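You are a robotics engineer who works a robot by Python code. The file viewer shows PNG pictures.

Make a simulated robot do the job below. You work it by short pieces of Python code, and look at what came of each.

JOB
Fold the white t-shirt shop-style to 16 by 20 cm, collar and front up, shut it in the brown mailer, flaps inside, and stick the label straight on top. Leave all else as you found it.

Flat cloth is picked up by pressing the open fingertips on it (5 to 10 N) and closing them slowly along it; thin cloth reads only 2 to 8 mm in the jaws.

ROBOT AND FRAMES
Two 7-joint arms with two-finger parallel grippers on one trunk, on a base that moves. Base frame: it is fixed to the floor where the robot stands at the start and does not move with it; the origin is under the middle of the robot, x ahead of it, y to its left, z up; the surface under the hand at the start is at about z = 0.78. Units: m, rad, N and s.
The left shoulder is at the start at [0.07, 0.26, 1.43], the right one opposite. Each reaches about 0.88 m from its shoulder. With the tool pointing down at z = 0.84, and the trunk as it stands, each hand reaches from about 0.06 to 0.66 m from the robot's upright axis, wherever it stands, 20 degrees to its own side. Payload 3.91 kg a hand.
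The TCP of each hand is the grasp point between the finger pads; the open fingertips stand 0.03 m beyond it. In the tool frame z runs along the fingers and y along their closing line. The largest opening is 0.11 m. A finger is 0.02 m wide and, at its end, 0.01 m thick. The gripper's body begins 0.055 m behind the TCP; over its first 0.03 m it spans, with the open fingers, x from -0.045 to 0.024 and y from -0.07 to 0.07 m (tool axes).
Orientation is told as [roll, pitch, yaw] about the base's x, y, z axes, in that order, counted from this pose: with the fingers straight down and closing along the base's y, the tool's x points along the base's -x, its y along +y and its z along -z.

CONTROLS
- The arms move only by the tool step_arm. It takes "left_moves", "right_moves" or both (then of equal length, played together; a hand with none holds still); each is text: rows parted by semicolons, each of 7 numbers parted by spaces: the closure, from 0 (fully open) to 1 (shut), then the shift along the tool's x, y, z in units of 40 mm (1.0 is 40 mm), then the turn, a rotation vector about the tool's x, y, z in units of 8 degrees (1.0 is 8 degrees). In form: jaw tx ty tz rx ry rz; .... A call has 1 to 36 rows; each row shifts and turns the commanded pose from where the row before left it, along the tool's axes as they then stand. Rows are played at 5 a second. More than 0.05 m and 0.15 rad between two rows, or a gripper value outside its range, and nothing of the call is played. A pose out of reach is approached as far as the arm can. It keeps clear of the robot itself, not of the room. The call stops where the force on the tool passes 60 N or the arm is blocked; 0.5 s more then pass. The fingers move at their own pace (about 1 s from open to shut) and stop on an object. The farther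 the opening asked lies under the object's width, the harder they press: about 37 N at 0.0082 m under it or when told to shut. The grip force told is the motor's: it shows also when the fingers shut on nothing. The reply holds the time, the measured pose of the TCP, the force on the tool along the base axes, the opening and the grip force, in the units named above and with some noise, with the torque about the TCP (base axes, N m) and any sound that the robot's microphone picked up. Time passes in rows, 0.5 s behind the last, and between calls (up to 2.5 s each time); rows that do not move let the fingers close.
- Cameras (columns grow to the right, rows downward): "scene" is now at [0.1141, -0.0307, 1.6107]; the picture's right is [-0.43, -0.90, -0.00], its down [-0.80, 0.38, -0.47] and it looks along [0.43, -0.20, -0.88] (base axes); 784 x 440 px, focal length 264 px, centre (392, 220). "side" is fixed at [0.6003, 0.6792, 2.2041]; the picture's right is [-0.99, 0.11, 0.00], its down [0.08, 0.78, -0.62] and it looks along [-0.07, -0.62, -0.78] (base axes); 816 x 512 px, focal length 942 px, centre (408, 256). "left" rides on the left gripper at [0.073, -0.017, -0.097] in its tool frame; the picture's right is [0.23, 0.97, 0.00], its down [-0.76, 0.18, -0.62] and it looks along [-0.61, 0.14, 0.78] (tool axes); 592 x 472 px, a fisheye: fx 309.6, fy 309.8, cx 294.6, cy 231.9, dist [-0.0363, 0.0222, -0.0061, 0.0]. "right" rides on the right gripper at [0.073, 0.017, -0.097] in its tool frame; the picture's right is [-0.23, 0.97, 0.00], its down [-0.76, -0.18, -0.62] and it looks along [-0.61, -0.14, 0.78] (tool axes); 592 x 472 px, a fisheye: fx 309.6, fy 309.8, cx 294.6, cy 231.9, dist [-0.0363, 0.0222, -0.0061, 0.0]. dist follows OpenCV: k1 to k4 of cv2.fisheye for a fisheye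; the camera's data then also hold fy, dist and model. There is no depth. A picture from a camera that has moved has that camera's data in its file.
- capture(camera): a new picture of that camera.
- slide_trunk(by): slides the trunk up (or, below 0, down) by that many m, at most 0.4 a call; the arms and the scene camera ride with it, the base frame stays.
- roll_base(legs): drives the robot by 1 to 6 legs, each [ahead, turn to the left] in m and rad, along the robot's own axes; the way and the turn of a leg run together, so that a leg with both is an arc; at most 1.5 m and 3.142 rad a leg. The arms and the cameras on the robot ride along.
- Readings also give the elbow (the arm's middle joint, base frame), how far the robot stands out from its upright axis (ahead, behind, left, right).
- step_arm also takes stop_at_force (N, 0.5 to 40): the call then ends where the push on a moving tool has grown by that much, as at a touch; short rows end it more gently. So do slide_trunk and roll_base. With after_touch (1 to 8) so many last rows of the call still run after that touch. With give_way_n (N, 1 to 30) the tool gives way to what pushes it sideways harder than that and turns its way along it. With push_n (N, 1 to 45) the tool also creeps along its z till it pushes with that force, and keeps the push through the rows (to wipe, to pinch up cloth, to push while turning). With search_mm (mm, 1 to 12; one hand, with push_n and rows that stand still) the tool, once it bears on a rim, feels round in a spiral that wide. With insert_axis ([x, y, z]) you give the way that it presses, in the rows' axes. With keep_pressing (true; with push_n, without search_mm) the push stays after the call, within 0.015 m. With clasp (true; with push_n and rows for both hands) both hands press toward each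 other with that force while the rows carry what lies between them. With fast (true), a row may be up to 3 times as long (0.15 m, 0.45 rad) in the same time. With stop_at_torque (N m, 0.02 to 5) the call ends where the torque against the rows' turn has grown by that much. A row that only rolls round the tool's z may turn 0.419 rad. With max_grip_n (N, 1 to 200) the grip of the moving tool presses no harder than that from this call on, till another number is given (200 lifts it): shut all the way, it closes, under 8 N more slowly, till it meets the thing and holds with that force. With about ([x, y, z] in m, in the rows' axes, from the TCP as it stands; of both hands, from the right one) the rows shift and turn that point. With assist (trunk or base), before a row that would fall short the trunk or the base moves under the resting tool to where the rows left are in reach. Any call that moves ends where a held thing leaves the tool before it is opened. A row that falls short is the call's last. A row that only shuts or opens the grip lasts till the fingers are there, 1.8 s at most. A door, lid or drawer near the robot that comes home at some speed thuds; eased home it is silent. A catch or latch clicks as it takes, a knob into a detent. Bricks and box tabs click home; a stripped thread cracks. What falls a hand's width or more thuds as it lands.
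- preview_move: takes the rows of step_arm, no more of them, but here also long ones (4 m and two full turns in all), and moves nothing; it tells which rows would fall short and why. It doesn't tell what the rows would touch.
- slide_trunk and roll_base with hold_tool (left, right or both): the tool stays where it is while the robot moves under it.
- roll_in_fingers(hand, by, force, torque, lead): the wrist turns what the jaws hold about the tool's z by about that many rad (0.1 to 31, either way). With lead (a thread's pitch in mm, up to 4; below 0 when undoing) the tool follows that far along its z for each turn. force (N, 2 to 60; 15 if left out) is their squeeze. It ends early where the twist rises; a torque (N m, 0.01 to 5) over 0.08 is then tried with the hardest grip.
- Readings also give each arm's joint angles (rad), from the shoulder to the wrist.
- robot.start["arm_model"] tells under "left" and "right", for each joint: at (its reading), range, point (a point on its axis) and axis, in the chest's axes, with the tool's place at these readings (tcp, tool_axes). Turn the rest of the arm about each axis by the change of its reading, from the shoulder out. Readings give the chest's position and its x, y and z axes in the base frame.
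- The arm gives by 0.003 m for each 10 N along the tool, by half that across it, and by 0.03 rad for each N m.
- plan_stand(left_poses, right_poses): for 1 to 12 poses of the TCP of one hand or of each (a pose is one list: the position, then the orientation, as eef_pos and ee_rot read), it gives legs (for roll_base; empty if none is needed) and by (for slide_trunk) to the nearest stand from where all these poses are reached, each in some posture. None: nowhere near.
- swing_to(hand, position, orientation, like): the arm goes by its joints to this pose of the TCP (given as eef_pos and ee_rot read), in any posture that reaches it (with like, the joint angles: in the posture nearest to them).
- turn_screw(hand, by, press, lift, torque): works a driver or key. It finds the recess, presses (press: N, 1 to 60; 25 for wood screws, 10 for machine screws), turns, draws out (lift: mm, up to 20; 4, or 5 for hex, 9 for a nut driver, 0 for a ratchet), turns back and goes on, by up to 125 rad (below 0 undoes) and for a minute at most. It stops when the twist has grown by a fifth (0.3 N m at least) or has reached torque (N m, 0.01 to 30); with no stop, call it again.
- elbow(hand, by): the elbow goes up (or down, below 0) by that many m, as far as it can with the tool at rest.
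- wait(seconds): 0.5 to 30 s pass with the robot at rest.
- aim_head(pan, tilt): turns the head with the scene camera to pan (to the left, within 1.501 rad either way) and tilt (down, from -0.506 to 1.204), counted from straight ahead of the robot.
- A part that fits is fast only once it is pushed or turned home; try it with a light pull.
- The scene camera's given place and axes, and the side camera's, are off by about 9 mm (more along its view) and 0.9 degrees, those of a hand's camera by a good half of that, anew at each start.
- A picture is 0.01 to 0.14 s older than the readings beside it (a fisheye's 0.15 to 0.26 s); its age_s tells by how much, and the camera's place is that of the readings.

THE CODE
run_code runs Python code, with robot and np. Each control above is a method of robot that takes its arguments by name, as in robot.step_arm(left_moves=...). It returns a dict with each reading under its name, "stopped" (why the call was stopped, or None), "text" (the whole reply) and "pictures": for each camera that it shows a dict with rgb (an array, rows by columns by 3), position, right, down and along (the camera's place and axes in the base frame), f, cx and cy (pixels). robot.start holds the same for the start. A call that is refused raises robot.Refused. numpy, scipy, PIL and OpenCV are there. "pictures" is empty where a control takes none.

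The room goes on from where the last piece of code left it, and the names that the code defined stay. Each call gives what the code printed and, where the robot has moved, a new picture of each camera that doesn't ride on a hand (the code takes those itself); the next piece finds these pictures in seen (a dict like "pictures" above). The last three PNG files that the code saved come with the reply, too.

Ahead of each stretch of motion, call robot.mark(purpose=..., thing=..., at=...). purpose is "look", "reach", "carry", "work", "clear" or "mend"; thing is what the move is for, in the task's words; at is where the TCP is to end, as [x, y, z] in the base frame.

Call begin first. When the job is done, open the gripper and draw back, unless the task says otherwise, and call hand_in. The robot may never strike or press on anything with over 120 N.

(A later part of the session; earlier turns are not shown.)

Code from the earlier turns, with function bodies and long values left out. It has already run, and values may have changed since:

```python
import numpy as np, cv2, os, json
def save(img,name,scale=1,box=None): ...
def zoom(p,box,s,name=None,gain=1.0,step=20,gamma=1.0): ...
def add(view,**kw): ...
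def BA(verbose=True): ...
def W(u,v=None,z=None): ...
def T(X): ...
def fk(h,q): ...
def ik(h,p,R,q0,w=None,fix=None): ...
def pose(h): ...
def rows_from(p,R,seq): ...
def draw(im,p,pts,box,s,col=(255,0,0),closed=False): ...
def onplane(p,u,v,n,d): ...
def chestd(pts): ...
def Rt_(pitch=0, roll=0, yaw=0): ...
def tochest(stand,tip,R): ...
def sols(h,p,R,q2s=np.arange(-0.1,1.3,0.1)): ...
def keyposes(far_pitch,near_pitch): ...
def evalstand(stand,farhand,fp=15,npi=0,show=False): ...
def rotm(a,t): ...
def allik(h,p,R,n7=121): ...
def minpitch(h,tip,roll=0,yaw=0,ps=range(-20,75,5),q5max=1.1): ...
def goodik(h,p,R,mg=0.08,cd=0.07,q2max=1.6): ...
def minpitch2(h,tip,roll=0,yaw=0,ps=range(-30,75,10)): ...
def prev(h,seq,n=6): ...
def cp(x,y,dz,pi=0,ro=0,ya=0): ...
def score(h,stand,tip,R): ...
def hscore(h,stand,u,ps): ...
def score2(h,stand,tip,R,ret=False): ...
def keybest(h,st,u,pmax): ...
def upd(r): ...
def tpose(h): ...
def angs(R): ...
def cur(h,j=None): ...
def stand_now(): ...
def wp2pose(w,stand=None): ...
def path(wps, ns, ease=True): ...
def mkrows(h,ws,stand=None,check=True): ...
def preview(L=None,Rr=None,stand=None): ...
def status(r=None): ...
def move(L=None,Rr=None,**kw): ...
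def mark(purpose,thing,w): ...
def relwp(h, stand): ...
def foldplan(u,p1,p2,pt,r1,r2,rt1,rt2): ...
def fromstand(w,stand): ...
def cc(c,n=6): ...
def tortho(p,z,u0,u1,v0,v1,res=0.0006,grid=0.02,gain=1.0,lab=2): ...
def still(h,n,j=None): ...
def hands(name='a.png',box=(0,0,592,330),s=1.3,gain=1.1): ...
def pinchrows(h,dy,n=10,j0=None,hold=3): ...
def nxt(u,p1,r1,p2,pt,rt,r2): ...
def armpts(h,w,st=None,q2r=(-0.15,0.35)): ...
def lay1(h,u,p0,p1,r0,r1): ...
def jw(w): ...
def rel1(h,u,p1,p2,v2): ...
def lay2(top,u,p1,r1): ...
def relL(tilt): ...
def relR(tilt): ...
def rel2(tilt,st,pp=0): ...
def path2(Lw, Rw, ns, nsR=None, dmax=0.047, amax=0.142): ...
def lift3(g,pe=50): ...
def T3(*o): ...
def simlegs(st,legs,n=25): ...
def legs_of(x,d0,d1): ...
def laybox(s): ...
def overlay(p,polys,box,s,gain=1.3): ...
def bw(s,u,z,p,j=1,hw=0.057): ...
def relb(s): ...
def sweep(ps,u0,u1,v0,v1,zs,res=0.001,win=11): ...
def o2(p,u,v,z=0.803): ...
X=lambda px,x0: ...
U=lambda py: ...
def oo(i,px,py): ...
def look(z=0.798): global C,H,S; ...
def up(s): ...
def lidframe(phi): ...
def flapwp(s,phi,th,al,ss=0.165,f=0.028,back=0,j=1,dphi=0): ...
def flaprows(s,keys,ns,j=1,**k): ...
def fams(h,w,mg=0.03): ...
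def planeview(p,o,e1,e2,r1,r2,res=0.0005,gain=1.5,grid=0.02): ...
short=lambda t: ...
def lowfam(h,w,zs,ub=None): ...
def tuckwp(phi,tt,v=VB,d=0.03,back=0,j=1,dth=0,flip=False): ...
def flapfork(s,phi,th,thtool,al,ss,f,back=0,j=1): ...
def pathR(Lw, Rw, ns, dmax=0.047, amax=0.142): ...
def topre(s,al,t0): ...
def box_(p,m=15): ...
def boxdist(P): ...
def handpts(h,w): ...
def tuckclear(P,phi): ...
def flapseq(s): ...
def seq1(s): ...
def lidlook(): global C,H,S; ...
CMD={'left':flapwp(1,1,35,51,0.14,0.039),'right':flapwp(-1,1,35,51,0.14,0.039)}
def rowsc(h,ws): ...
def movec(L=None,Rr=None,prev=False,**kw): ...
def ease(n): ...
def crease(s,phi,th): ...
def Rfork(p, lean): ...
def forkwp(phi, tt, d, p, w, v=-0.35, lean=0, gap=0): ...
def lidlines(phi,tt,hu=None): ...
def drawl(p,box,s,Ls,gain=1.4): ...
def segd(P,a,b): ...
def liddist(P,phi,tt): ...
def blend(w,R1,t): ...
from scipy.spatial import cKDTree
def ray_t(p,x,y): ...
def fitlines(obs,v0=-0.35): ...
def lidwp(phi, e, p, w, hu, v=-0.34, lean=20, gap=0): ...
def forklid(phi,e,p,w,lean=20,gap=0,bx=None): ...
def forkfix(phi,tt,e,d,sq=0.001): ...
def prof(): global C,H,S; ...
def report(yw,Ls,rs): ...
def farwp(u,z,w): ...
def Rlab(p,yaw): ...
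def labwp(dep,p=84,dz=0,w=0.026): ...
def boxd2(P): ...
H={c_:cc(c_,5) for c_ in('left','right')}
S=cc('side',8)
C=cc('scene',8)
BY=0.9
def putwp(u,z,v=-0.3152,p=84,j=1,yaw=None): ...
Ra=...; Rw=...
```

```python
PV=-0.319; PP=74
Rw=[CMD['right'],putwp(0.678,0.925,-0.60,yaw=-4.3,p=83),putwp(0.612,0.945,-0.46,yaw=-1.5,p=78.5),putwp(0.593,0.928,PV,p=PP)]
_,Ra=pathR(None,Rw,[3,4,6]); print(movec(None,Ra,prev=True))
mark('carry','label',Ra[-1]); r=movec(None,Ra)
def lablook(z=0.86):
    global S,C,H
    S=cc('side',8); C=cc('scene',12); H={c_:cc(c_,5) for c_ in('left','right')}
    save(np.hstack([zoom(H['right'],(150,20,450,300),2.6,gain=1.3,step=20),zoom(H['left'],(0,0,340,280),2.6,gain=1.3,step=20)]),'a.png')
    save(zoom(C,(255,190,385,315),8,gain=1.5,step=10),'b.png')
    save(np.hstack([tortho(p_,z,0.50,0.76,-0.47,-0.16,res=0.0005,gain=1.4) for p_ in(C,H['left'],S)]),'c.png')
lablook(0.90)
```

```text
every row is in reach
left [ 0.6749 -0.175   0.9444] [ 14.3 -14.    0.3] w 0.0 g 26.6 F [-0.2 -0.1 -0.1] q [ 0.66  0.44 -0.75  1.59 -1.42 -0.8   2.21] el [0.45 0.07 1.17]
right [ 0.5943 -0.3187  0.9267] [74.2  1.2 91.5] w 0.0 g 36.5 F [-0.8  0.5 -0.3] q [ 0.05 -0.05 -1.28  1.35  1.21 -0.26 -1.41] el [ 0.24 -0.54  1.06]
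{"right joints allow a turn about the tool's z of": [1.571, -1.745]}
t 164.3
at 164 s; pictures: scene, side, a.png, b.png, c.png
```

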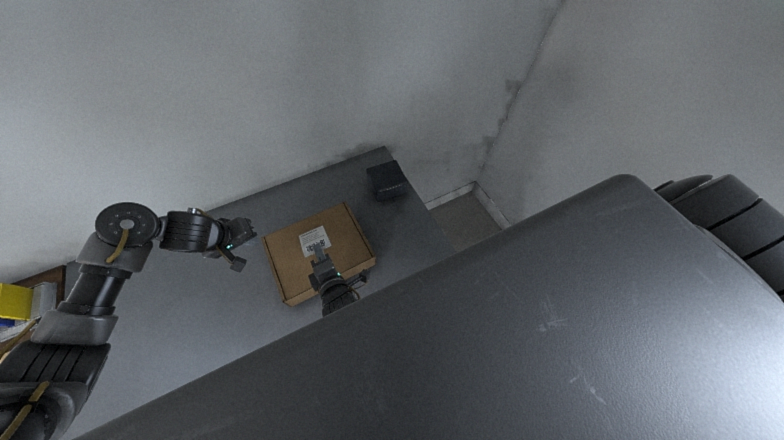

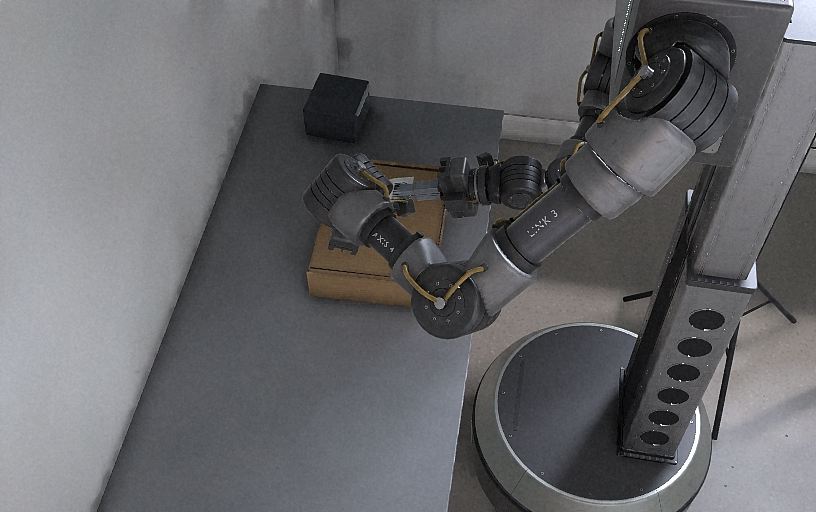

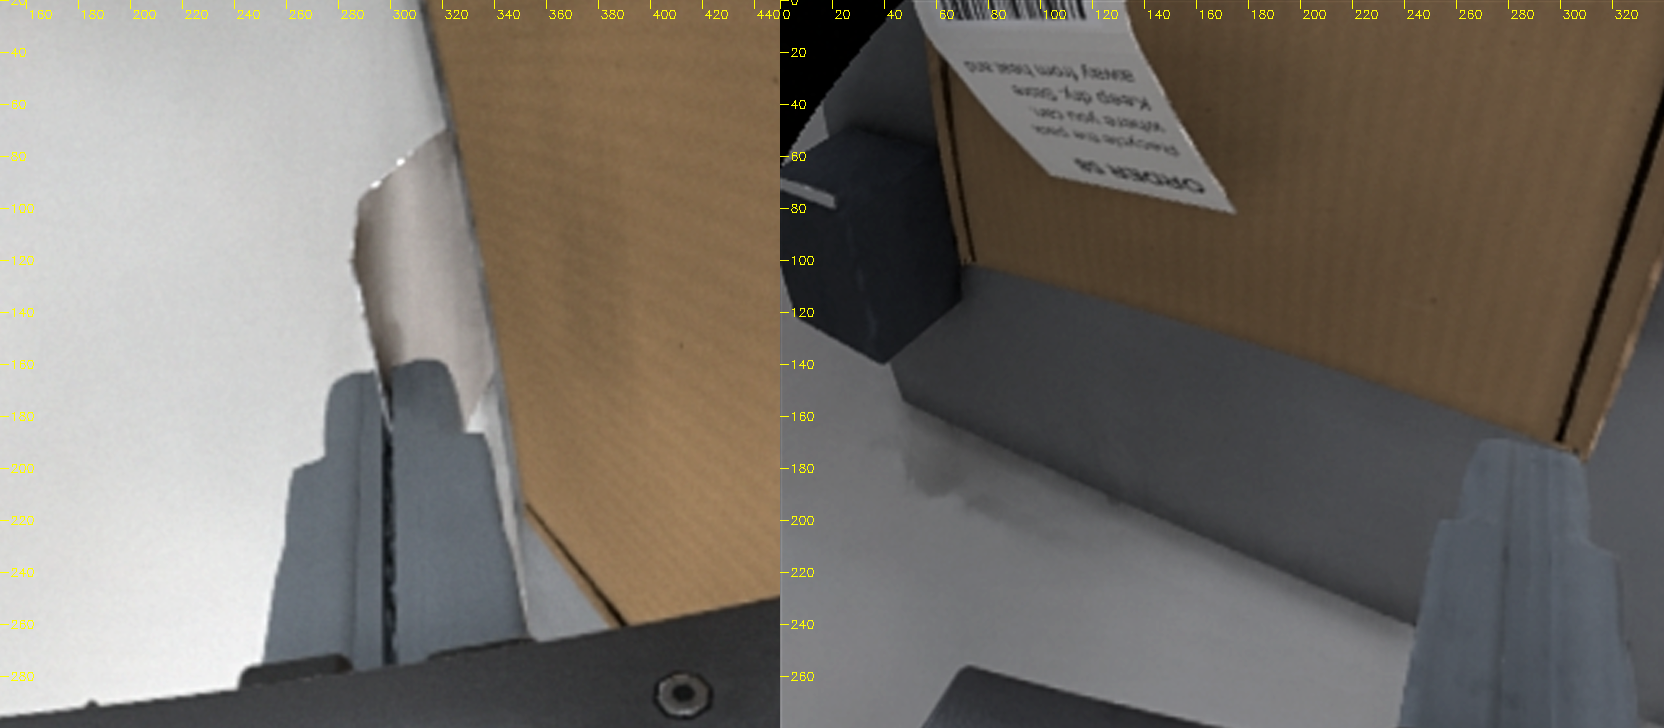

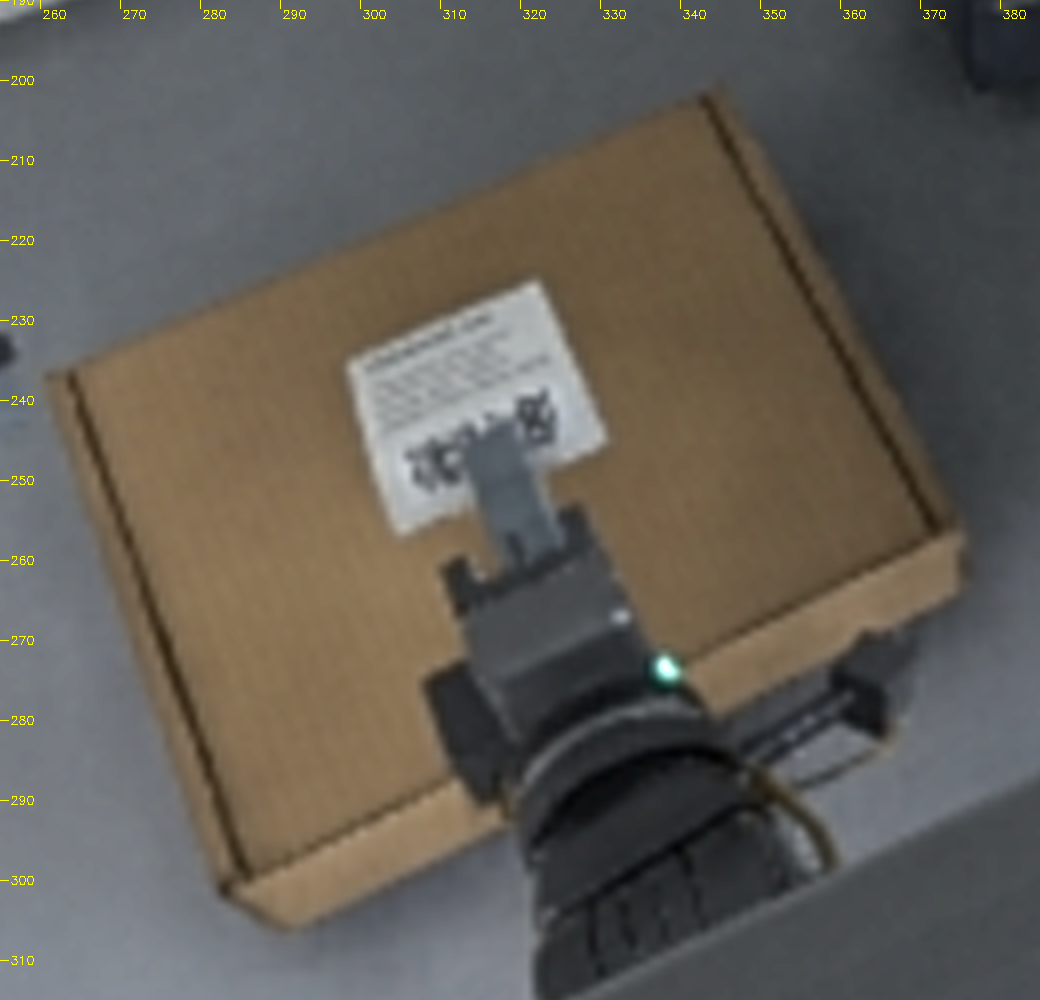

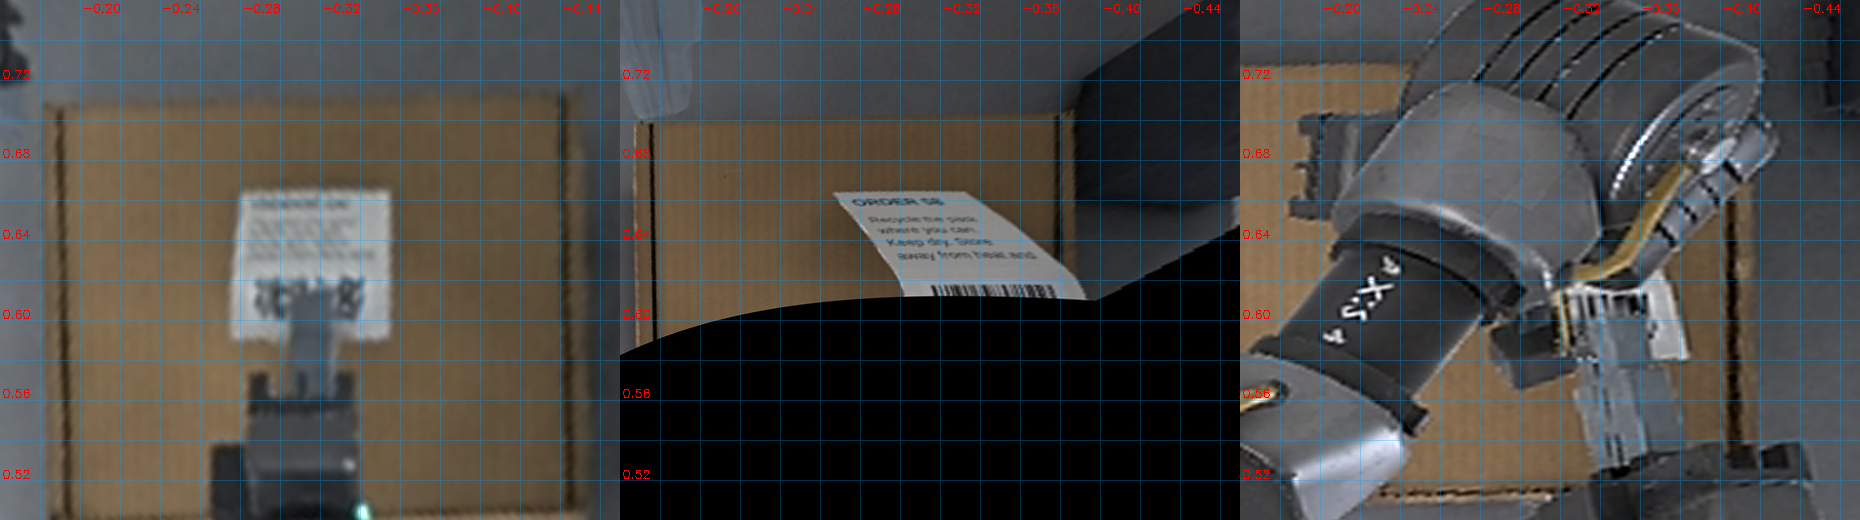

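```python
hl=H['left']; hr=H['right']
FL=T3((hl,174.7,82),(C,298,235.3)); FR=T3((hl,104,67.5),(C,322.3,225),(hr,324,68)); print(FL,FR)
def edgeang(p,z,u0,u1,v0,v1,vert=False,res=0.0003):
    im=tortho(p,z,u0,u1,v0,v1,res=res,grid=10).astype(np.float32).mean(2); im=cv2.GaussianBlur(im,(0,0),1.5)
    if vert: im=im.T
    g=np.abs(np.diff(im,axis=0)); k=g.argmax(0); xs=np.arange(im.shape[1]); ys=[]
    for x_,kk in zip(xs,k):
        a_=max(kk-6,0); ww=g[a_:kk+7,x_]; ys.append((ww*np.arange(a_,a_+len(ww))).sum()/max(ww.sum(),1e-6))
    ys=np.array(ys); m=np.abs(ys-np.median(ys))<25; co=np.polyfit(xs[m],ys[m],1); m=np.abs(ys-np.polyval(co,xs))<3; co=np.polyfit(xs[m],ys[m],1)
    pos=((v1 if vert else u1)-np.polyval(co,xs.mean())*res)
    return round(float(np.degrees(np.arctan(co[0]))*(1 if vert else -1)),2),round(float(pos),4)
zf=FL[0][2]
for p_,n_ in((hl,'left'),(C,'scene')):
    print(n_,'label far edge',edgeang(p_,zf,FL[0][0]-0.004,FL[0][0]+0.012,-0.35,-0.285),'box rear',edgeang(p_,0.855,0.728,0.752,-0.43,-0.2))
print('scene near edge',edgeang(C,0.932,0.565,0.580,-0.356,-0.335),edgeang(C,0.932,0.565,0.580,-0.302,-0.282))
print(np.round(Rt_(*cur('right')[3:6]),4))
```

```text
(array([ 0.674, -0.278,  0.884]), array([0.0001, 0.0001])) (array([ 0.676, -0.355,  0.88 ]), array([0.0007, 0.0003, 0.0006]))
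left label far edge (0.24, 0.6745) box rear (0.49, 0.7409)
scene label far edge (0.02, 0.6742) box rear (1.2, 0.738)
scene near edge (1.44, 0.5756) (-3.68, 0.5755)
[[ 0.007  -0.2723  0.9622]
 [-1.     -0.0048  0.0059]
 [ 0.003  -0.9622 -0.2723]]
at 164 s; pictures: none, as the robot has not moved
```

```python
BY=1.5
Rw=[CMD['right'],putwp(0.604,0.905,PV,p=PP),putwp(0.6045,0.897,PV,p=PP),putwp(0.597,0.883,PV,p=PP),putwp(0.5912,0.869,PV,p=PP)]
Lw=[CMD['left'],[0.68,-0.235,0.935,12,-9,0,1],[0.682,-0.27,0.92,10,-5,0,1],[0.684,-0.30,0.90,9,-2,0.6,1],[0.686,-0.3155,0.875,8,0,1,1]]
La,Ra=pathR(Lw,Rw,[3,2,3,3]); print(movec(La,Ra,prev=True))
print([round(cKDTree(np.vstack(list(handpts('right',b_).values()))).query(np.vstack(list(handpts('left',a_).values())))[0].min(),3) for a_,b_ in zip(La,Ra)], [round(boxd2(np.vstack(list(handpts('right',b_).values()))),3) for b_ in Ra])
mark('carry','label',Ra[-1]); r=movec(La,Ra); lablook(0.854)
save(np.hstack([zoom(H['right'],(150,20,450,300),2.6,gain=1.3,step=20),zoom(H['left'],(110,0,450,280),2.6,gain=1.3,step=20)]),'a.png')
```

```text
every row is in reach
[np.float64(0.089), np.float64(0.07), np.float64(0.058), np.float64(0.052), np.float64(0.047), np.float64(0.048), np.float64(0.049), np.float64(0.051), np.float64(0.051), np.float64(0.051), np.float64(0.05)] [np.float64(0.031), np.float64(0.02), np.float64(0.013), np.float64(0.012), np.float64(0.011), np.float64(0.011), np.float64(0.013), np.float64(0.014), np.float64(0.012), np.float64(0.006), np.float64(0.003)]
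left [ 0.6862 -0.3152  0.875 ] [ 7.9 -0.4  0.8] w 0.0 g 26.3 F [-0.5  0.1 -0.4] q [ 0.95 -0.02 -1.32  0.9  -1.2  -0.72  2.29] el [ 0.53 -0.11  1.22]
right [ 0.5931 -0.3192  0.8681] [74.1  4.7 95. ] w 0.0 g 36.4 F [-0.7  0.4  0. ] q [ 0.05 -0.1  -1.24  1.06  1.12 -0.13 -1.19] el [ 0.24 -0.52  1.06]
{"left joints allow a turn about the tool's z of": [6.109, -2.443], "right joints allow a turn about the tool's z of": [0.524, -2.094]}
t 167.0
at 167 s; pictures: scene, side, b.png, c.png, a.png
```

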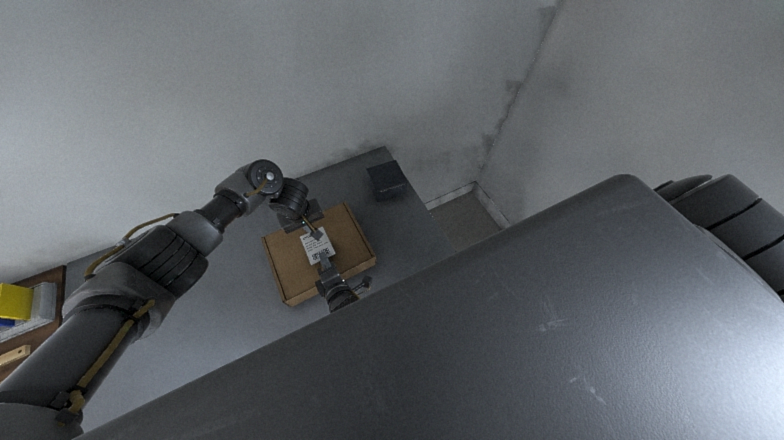

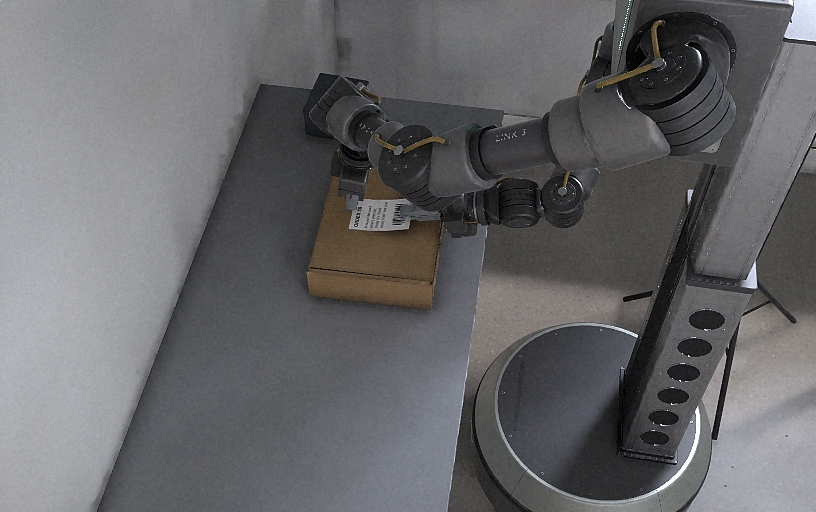

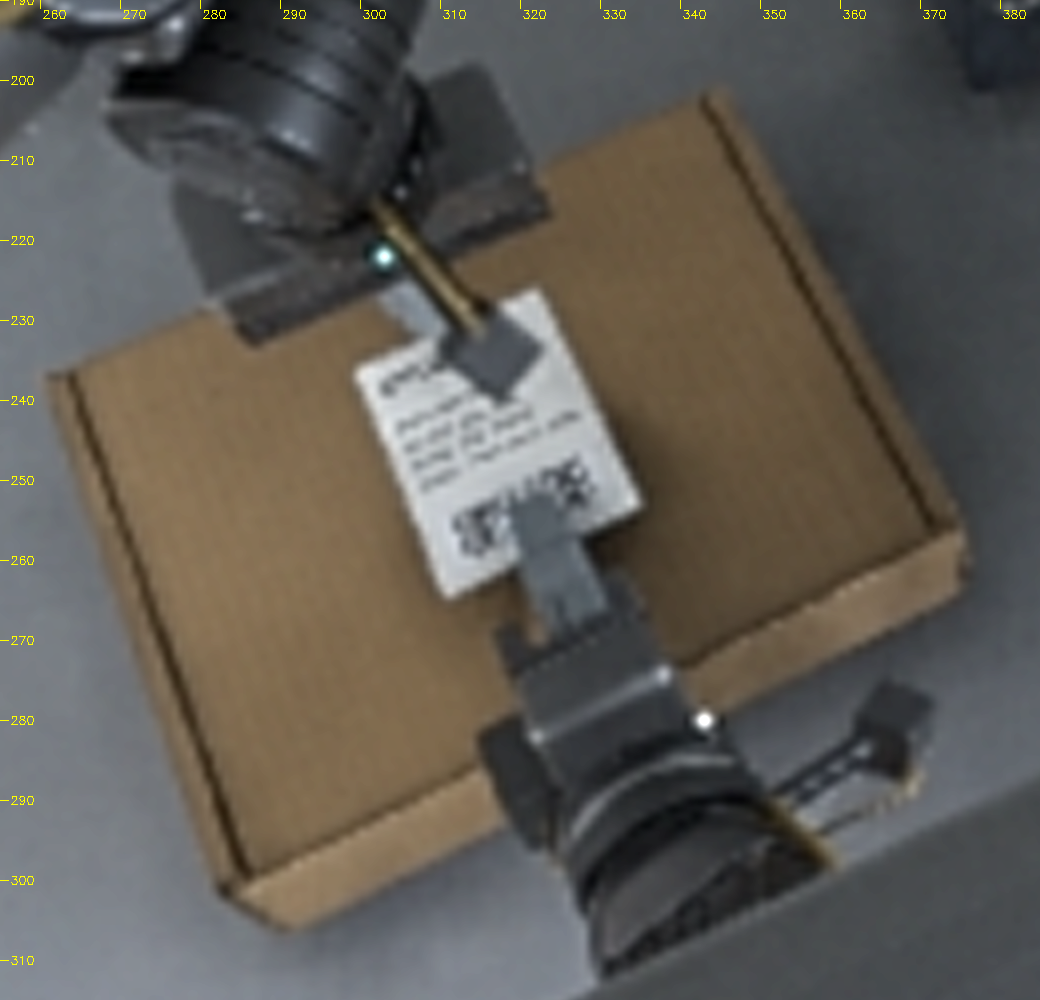

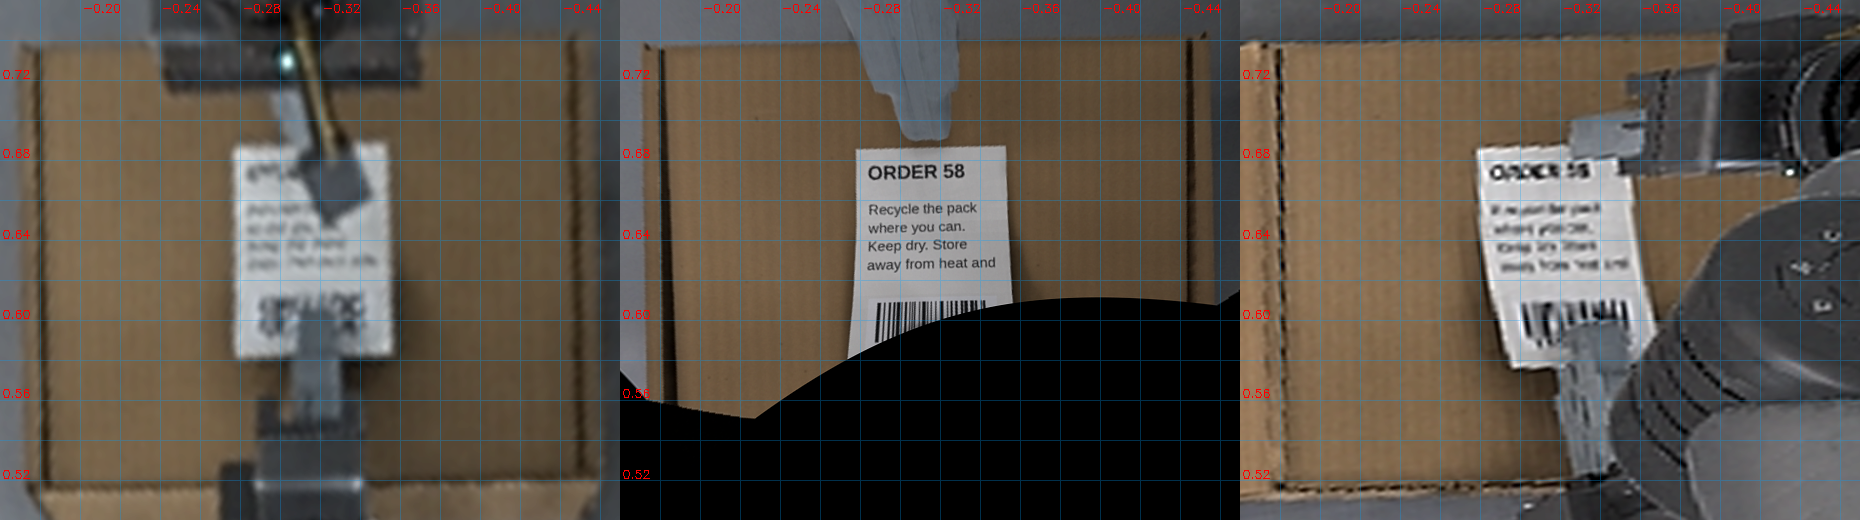

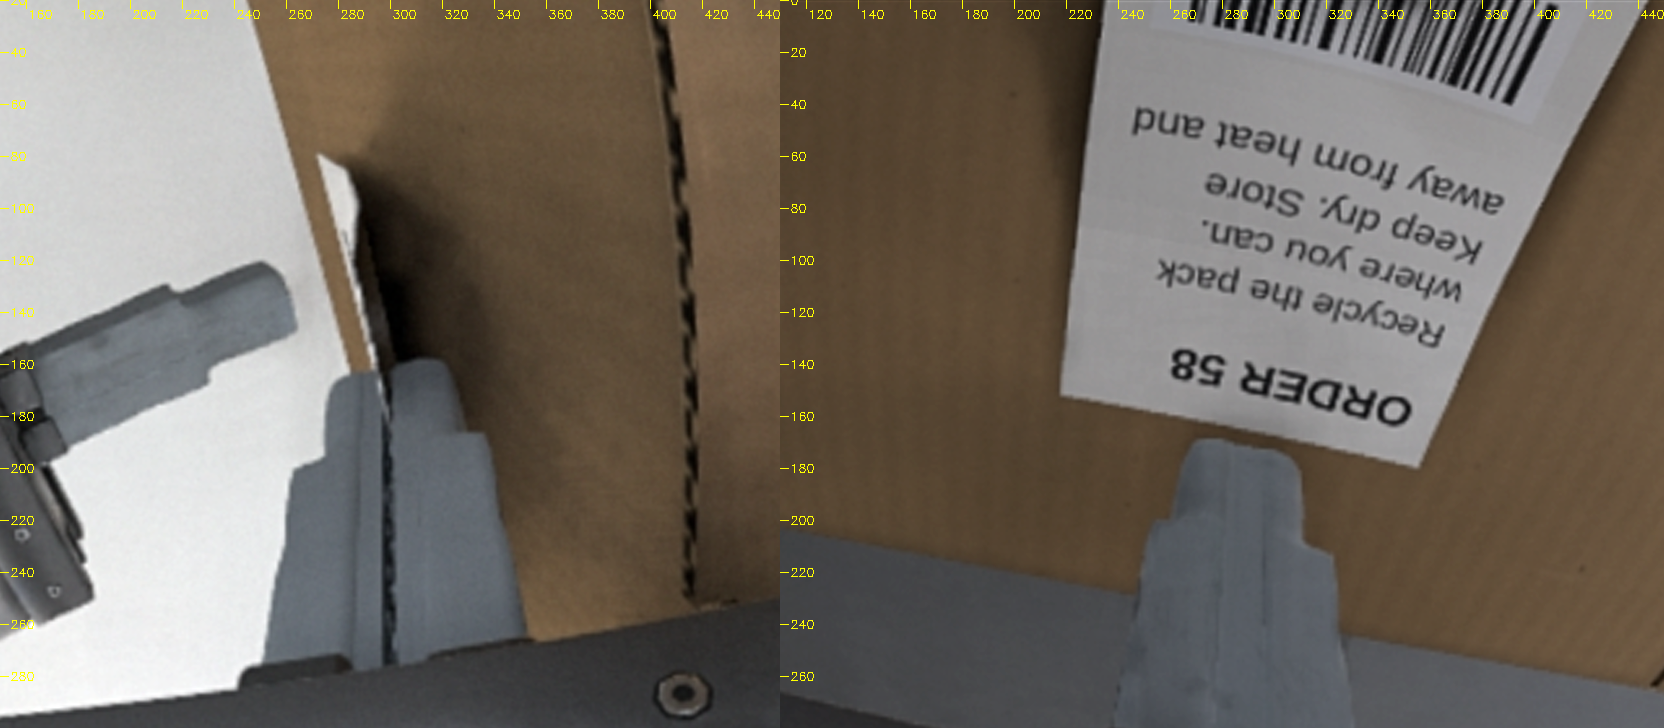

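```python
hl=H['left']
print('label far',edgeang(hl,0.854,0.680,0.689,-0.35,-0.281),'box rear',edgeang(hl,0.855,0.730,0.750,-0.28,-0.19),edgeang(hl,0.855,0.730,0.750,-0.44,-0.335))
lp=np.array([0.6835,-0.3155,0.86,8,0,1,1.0])
La=np.array([lp+[0.001,0,0.005,0,0,0,0]]+[lp+[0,0,-0.002*k,0,0,0,0] for k in range(0,8)])
mark('work','label',La[-3]); r=movec(La,None,stop_at_force=6); CMD['left']=cur('left')
lablook(0.854); save(np.hstack([zoom(H['right'],(150,20,450,300),2.6,gain=1.3,step=20),zoom(H['left'],(110,0,450,280),2.6,gain=1.3,step=20)]),'a.png'); print(r['text'][-300:])
```

```text
label far (1.36, 0.6866) box rear (1.24, 0.7375) (0.61, 0.7404)
STOPPED: stopped in row 7 (left hand): the force on the tool changed by as much as was asked; the commanded pose now lies on the row's line, as far along as the tool got
left [ 0.6837 -0.315   0.8564] [ 7.9 -0.4  1. ] w 0.0 g 26.8 F [-0.3 -0.4  0.5] q [ 0.93 -0.03 -1.34  0.86 -1.13 -0.71  2.23] el [ 0.52 -0.11  1.21]
right [ 0.5932 -0.3193  0.868 ] [74.1  4.7 95. ] w 0.0 g 37.1 F [ 0.1  0.3 -0.2] q [ 0.05 -0.1  -1.24  1.06  1.12 -0.13 -1.19] el [ 0.24 -0.52  1.06]
{"left joints allow a turn about the tool's z of": [6.109, -2.443], 'stopped in row 7 (left hand)': "the force on the tool changed by as much as was asked; the commanded pose now lies on the row's line, as far along as the tool got"}
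t 169.0
.0486, -0.3507, 1.4308]
chest axes: [[0.9591, -0.2832, -0.0001], [0.2832, 0.9591, 0.0], [0.0001, 0.0, 1.0]]
head pan, tilt: [-0.443, 1.077]
stopped in row 7 (left hand): the force on the tool changed by as much as was asked; the commanded pose now lies on the row's line, as far along as the tool got
at 169 s; pictures: scene, side, b.png, c.png, a.png
```

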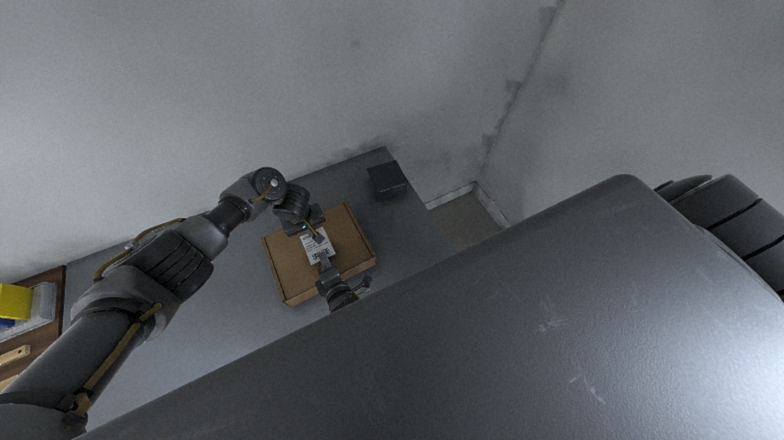

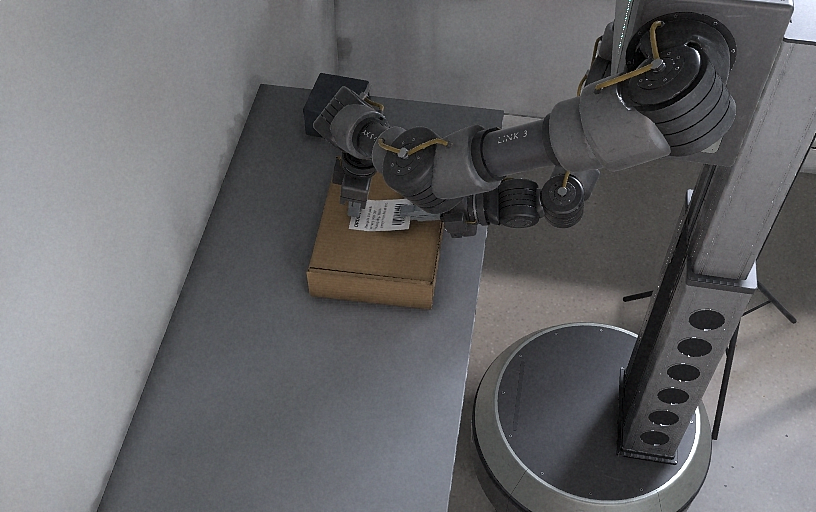

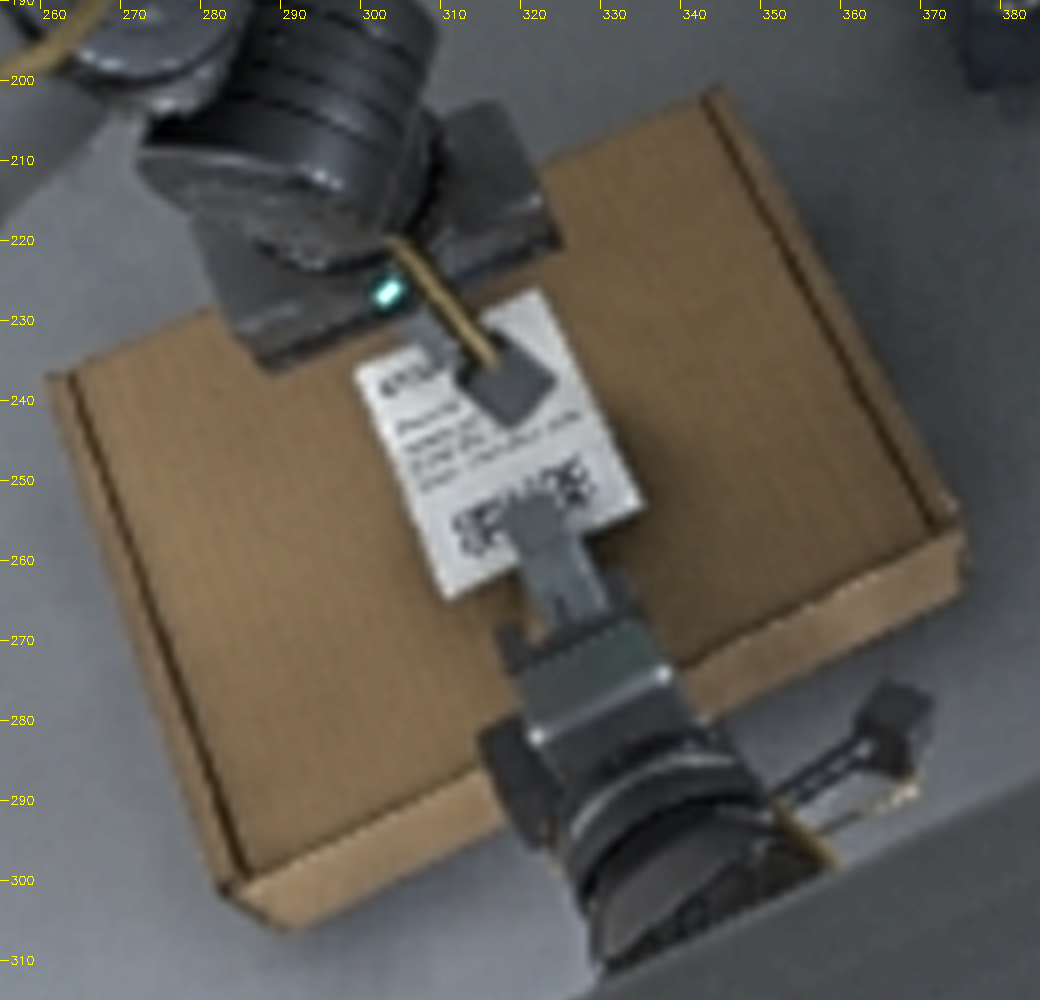

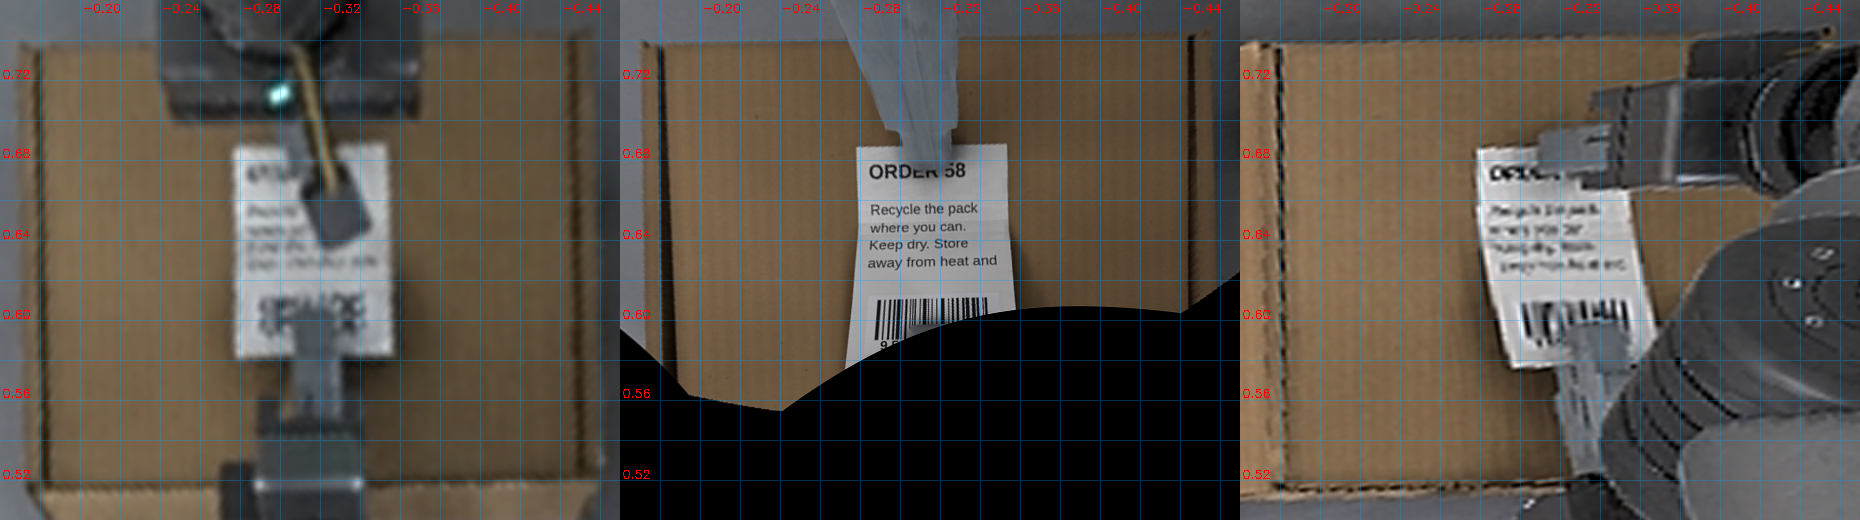

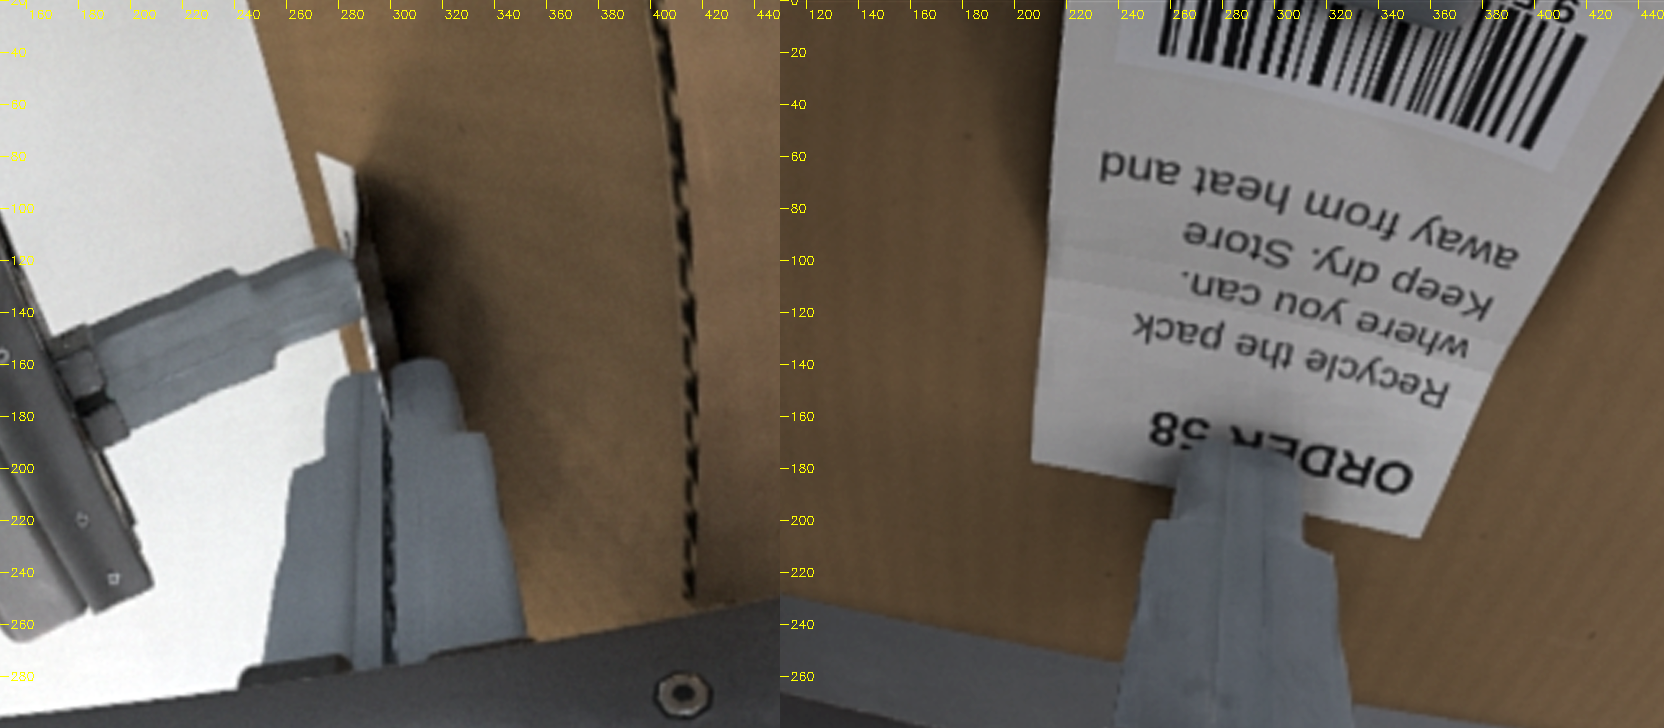

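```python
BY=1.3; rc=CMD['right'].copy(); up=-Rt_(*rc[3:6])[:,1]; print(up)
o1=rc.copy(); o1[:3]+=up*0.006; o1[6]=jw(0.012)
Rw=[o1,o1+[-0.03,0,0.001,0,0,0,0],np.r_[0.515,-0.33,0.876,rc[3:6],jw(0.012)],np.r_[0.500,-0.342,0.853,rc[3:6],jw(0.006)],np.r_[0.5115,-0.35,0.838,rc[3:6],1]]
_,Ra=pathR(None,Rw,[4,3,2,3]); oh=0.5*(rc+o1)
Ra=np.r_[[rc,oh,o1,o1],Ra]
l1=CMD['left'].copy(); l1[2]-=0.0016; La=np.array([l1]*len(Ra))
print(movec(La,Ra,prev=True),[round(boxd2(np.vstack(list(handpts('right',b_).values()))),3) for b_ in Ra])
mark('clear','label',Ra[-1]); r=movec(La,Ra); lablook(0.854)
save(np.hstack([zoom(H['right'],(100,20,400,300),2.6,gain=1.3,step=20),zoom(H['left'],(130,0,470,280),2.6,gain=1.3,step=20)]),'a.png')
```

```text
[0.2755429  0.00721534 0.9612617 ]
every row is in reach [np.float64(0.003), np.float64(0.003), np.float64(0.003), np.float64(0.003), np.float64(0.004), np.float64(0.004), np.float64(0.004), np.float64(0.004), np.float64(0.004), np.float64(0.005), np.float64(0.007), np.float64(0.013), np.float64(0.015), np.float64(0.01), np.float64(0.004), np.float64(0.001)]
left [ 0.6836 -0.3151  0.8564] [ 7.9 -0.4  1. ] w 0.0 g 26.8 F [-0.3  0.2  2.9] q [ 0.93 -0.03 -1.34  0.86 -1.13 -0.71  2.23] el [ 0.52 -0.11  1.21]
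right [ 0.5133 -0.3501  0.8377] [74.1  5.1 95.5] w 0.0 g 25.7 F [-0.5  0.7 -0.1] q [-0.09 -0.04 -1.27  1.07  1.19 -0.   -1.14] el [ 0.18 -0.54  1.06]
{"left joints allow a turn about the tool's z of": [6.109, -2.443], "right joints allow a turn about the tool's z of": [1.92, -2.094]}
t 173.0
at 173 s; pictures: scene, side, b.png, c.png, a.png
```

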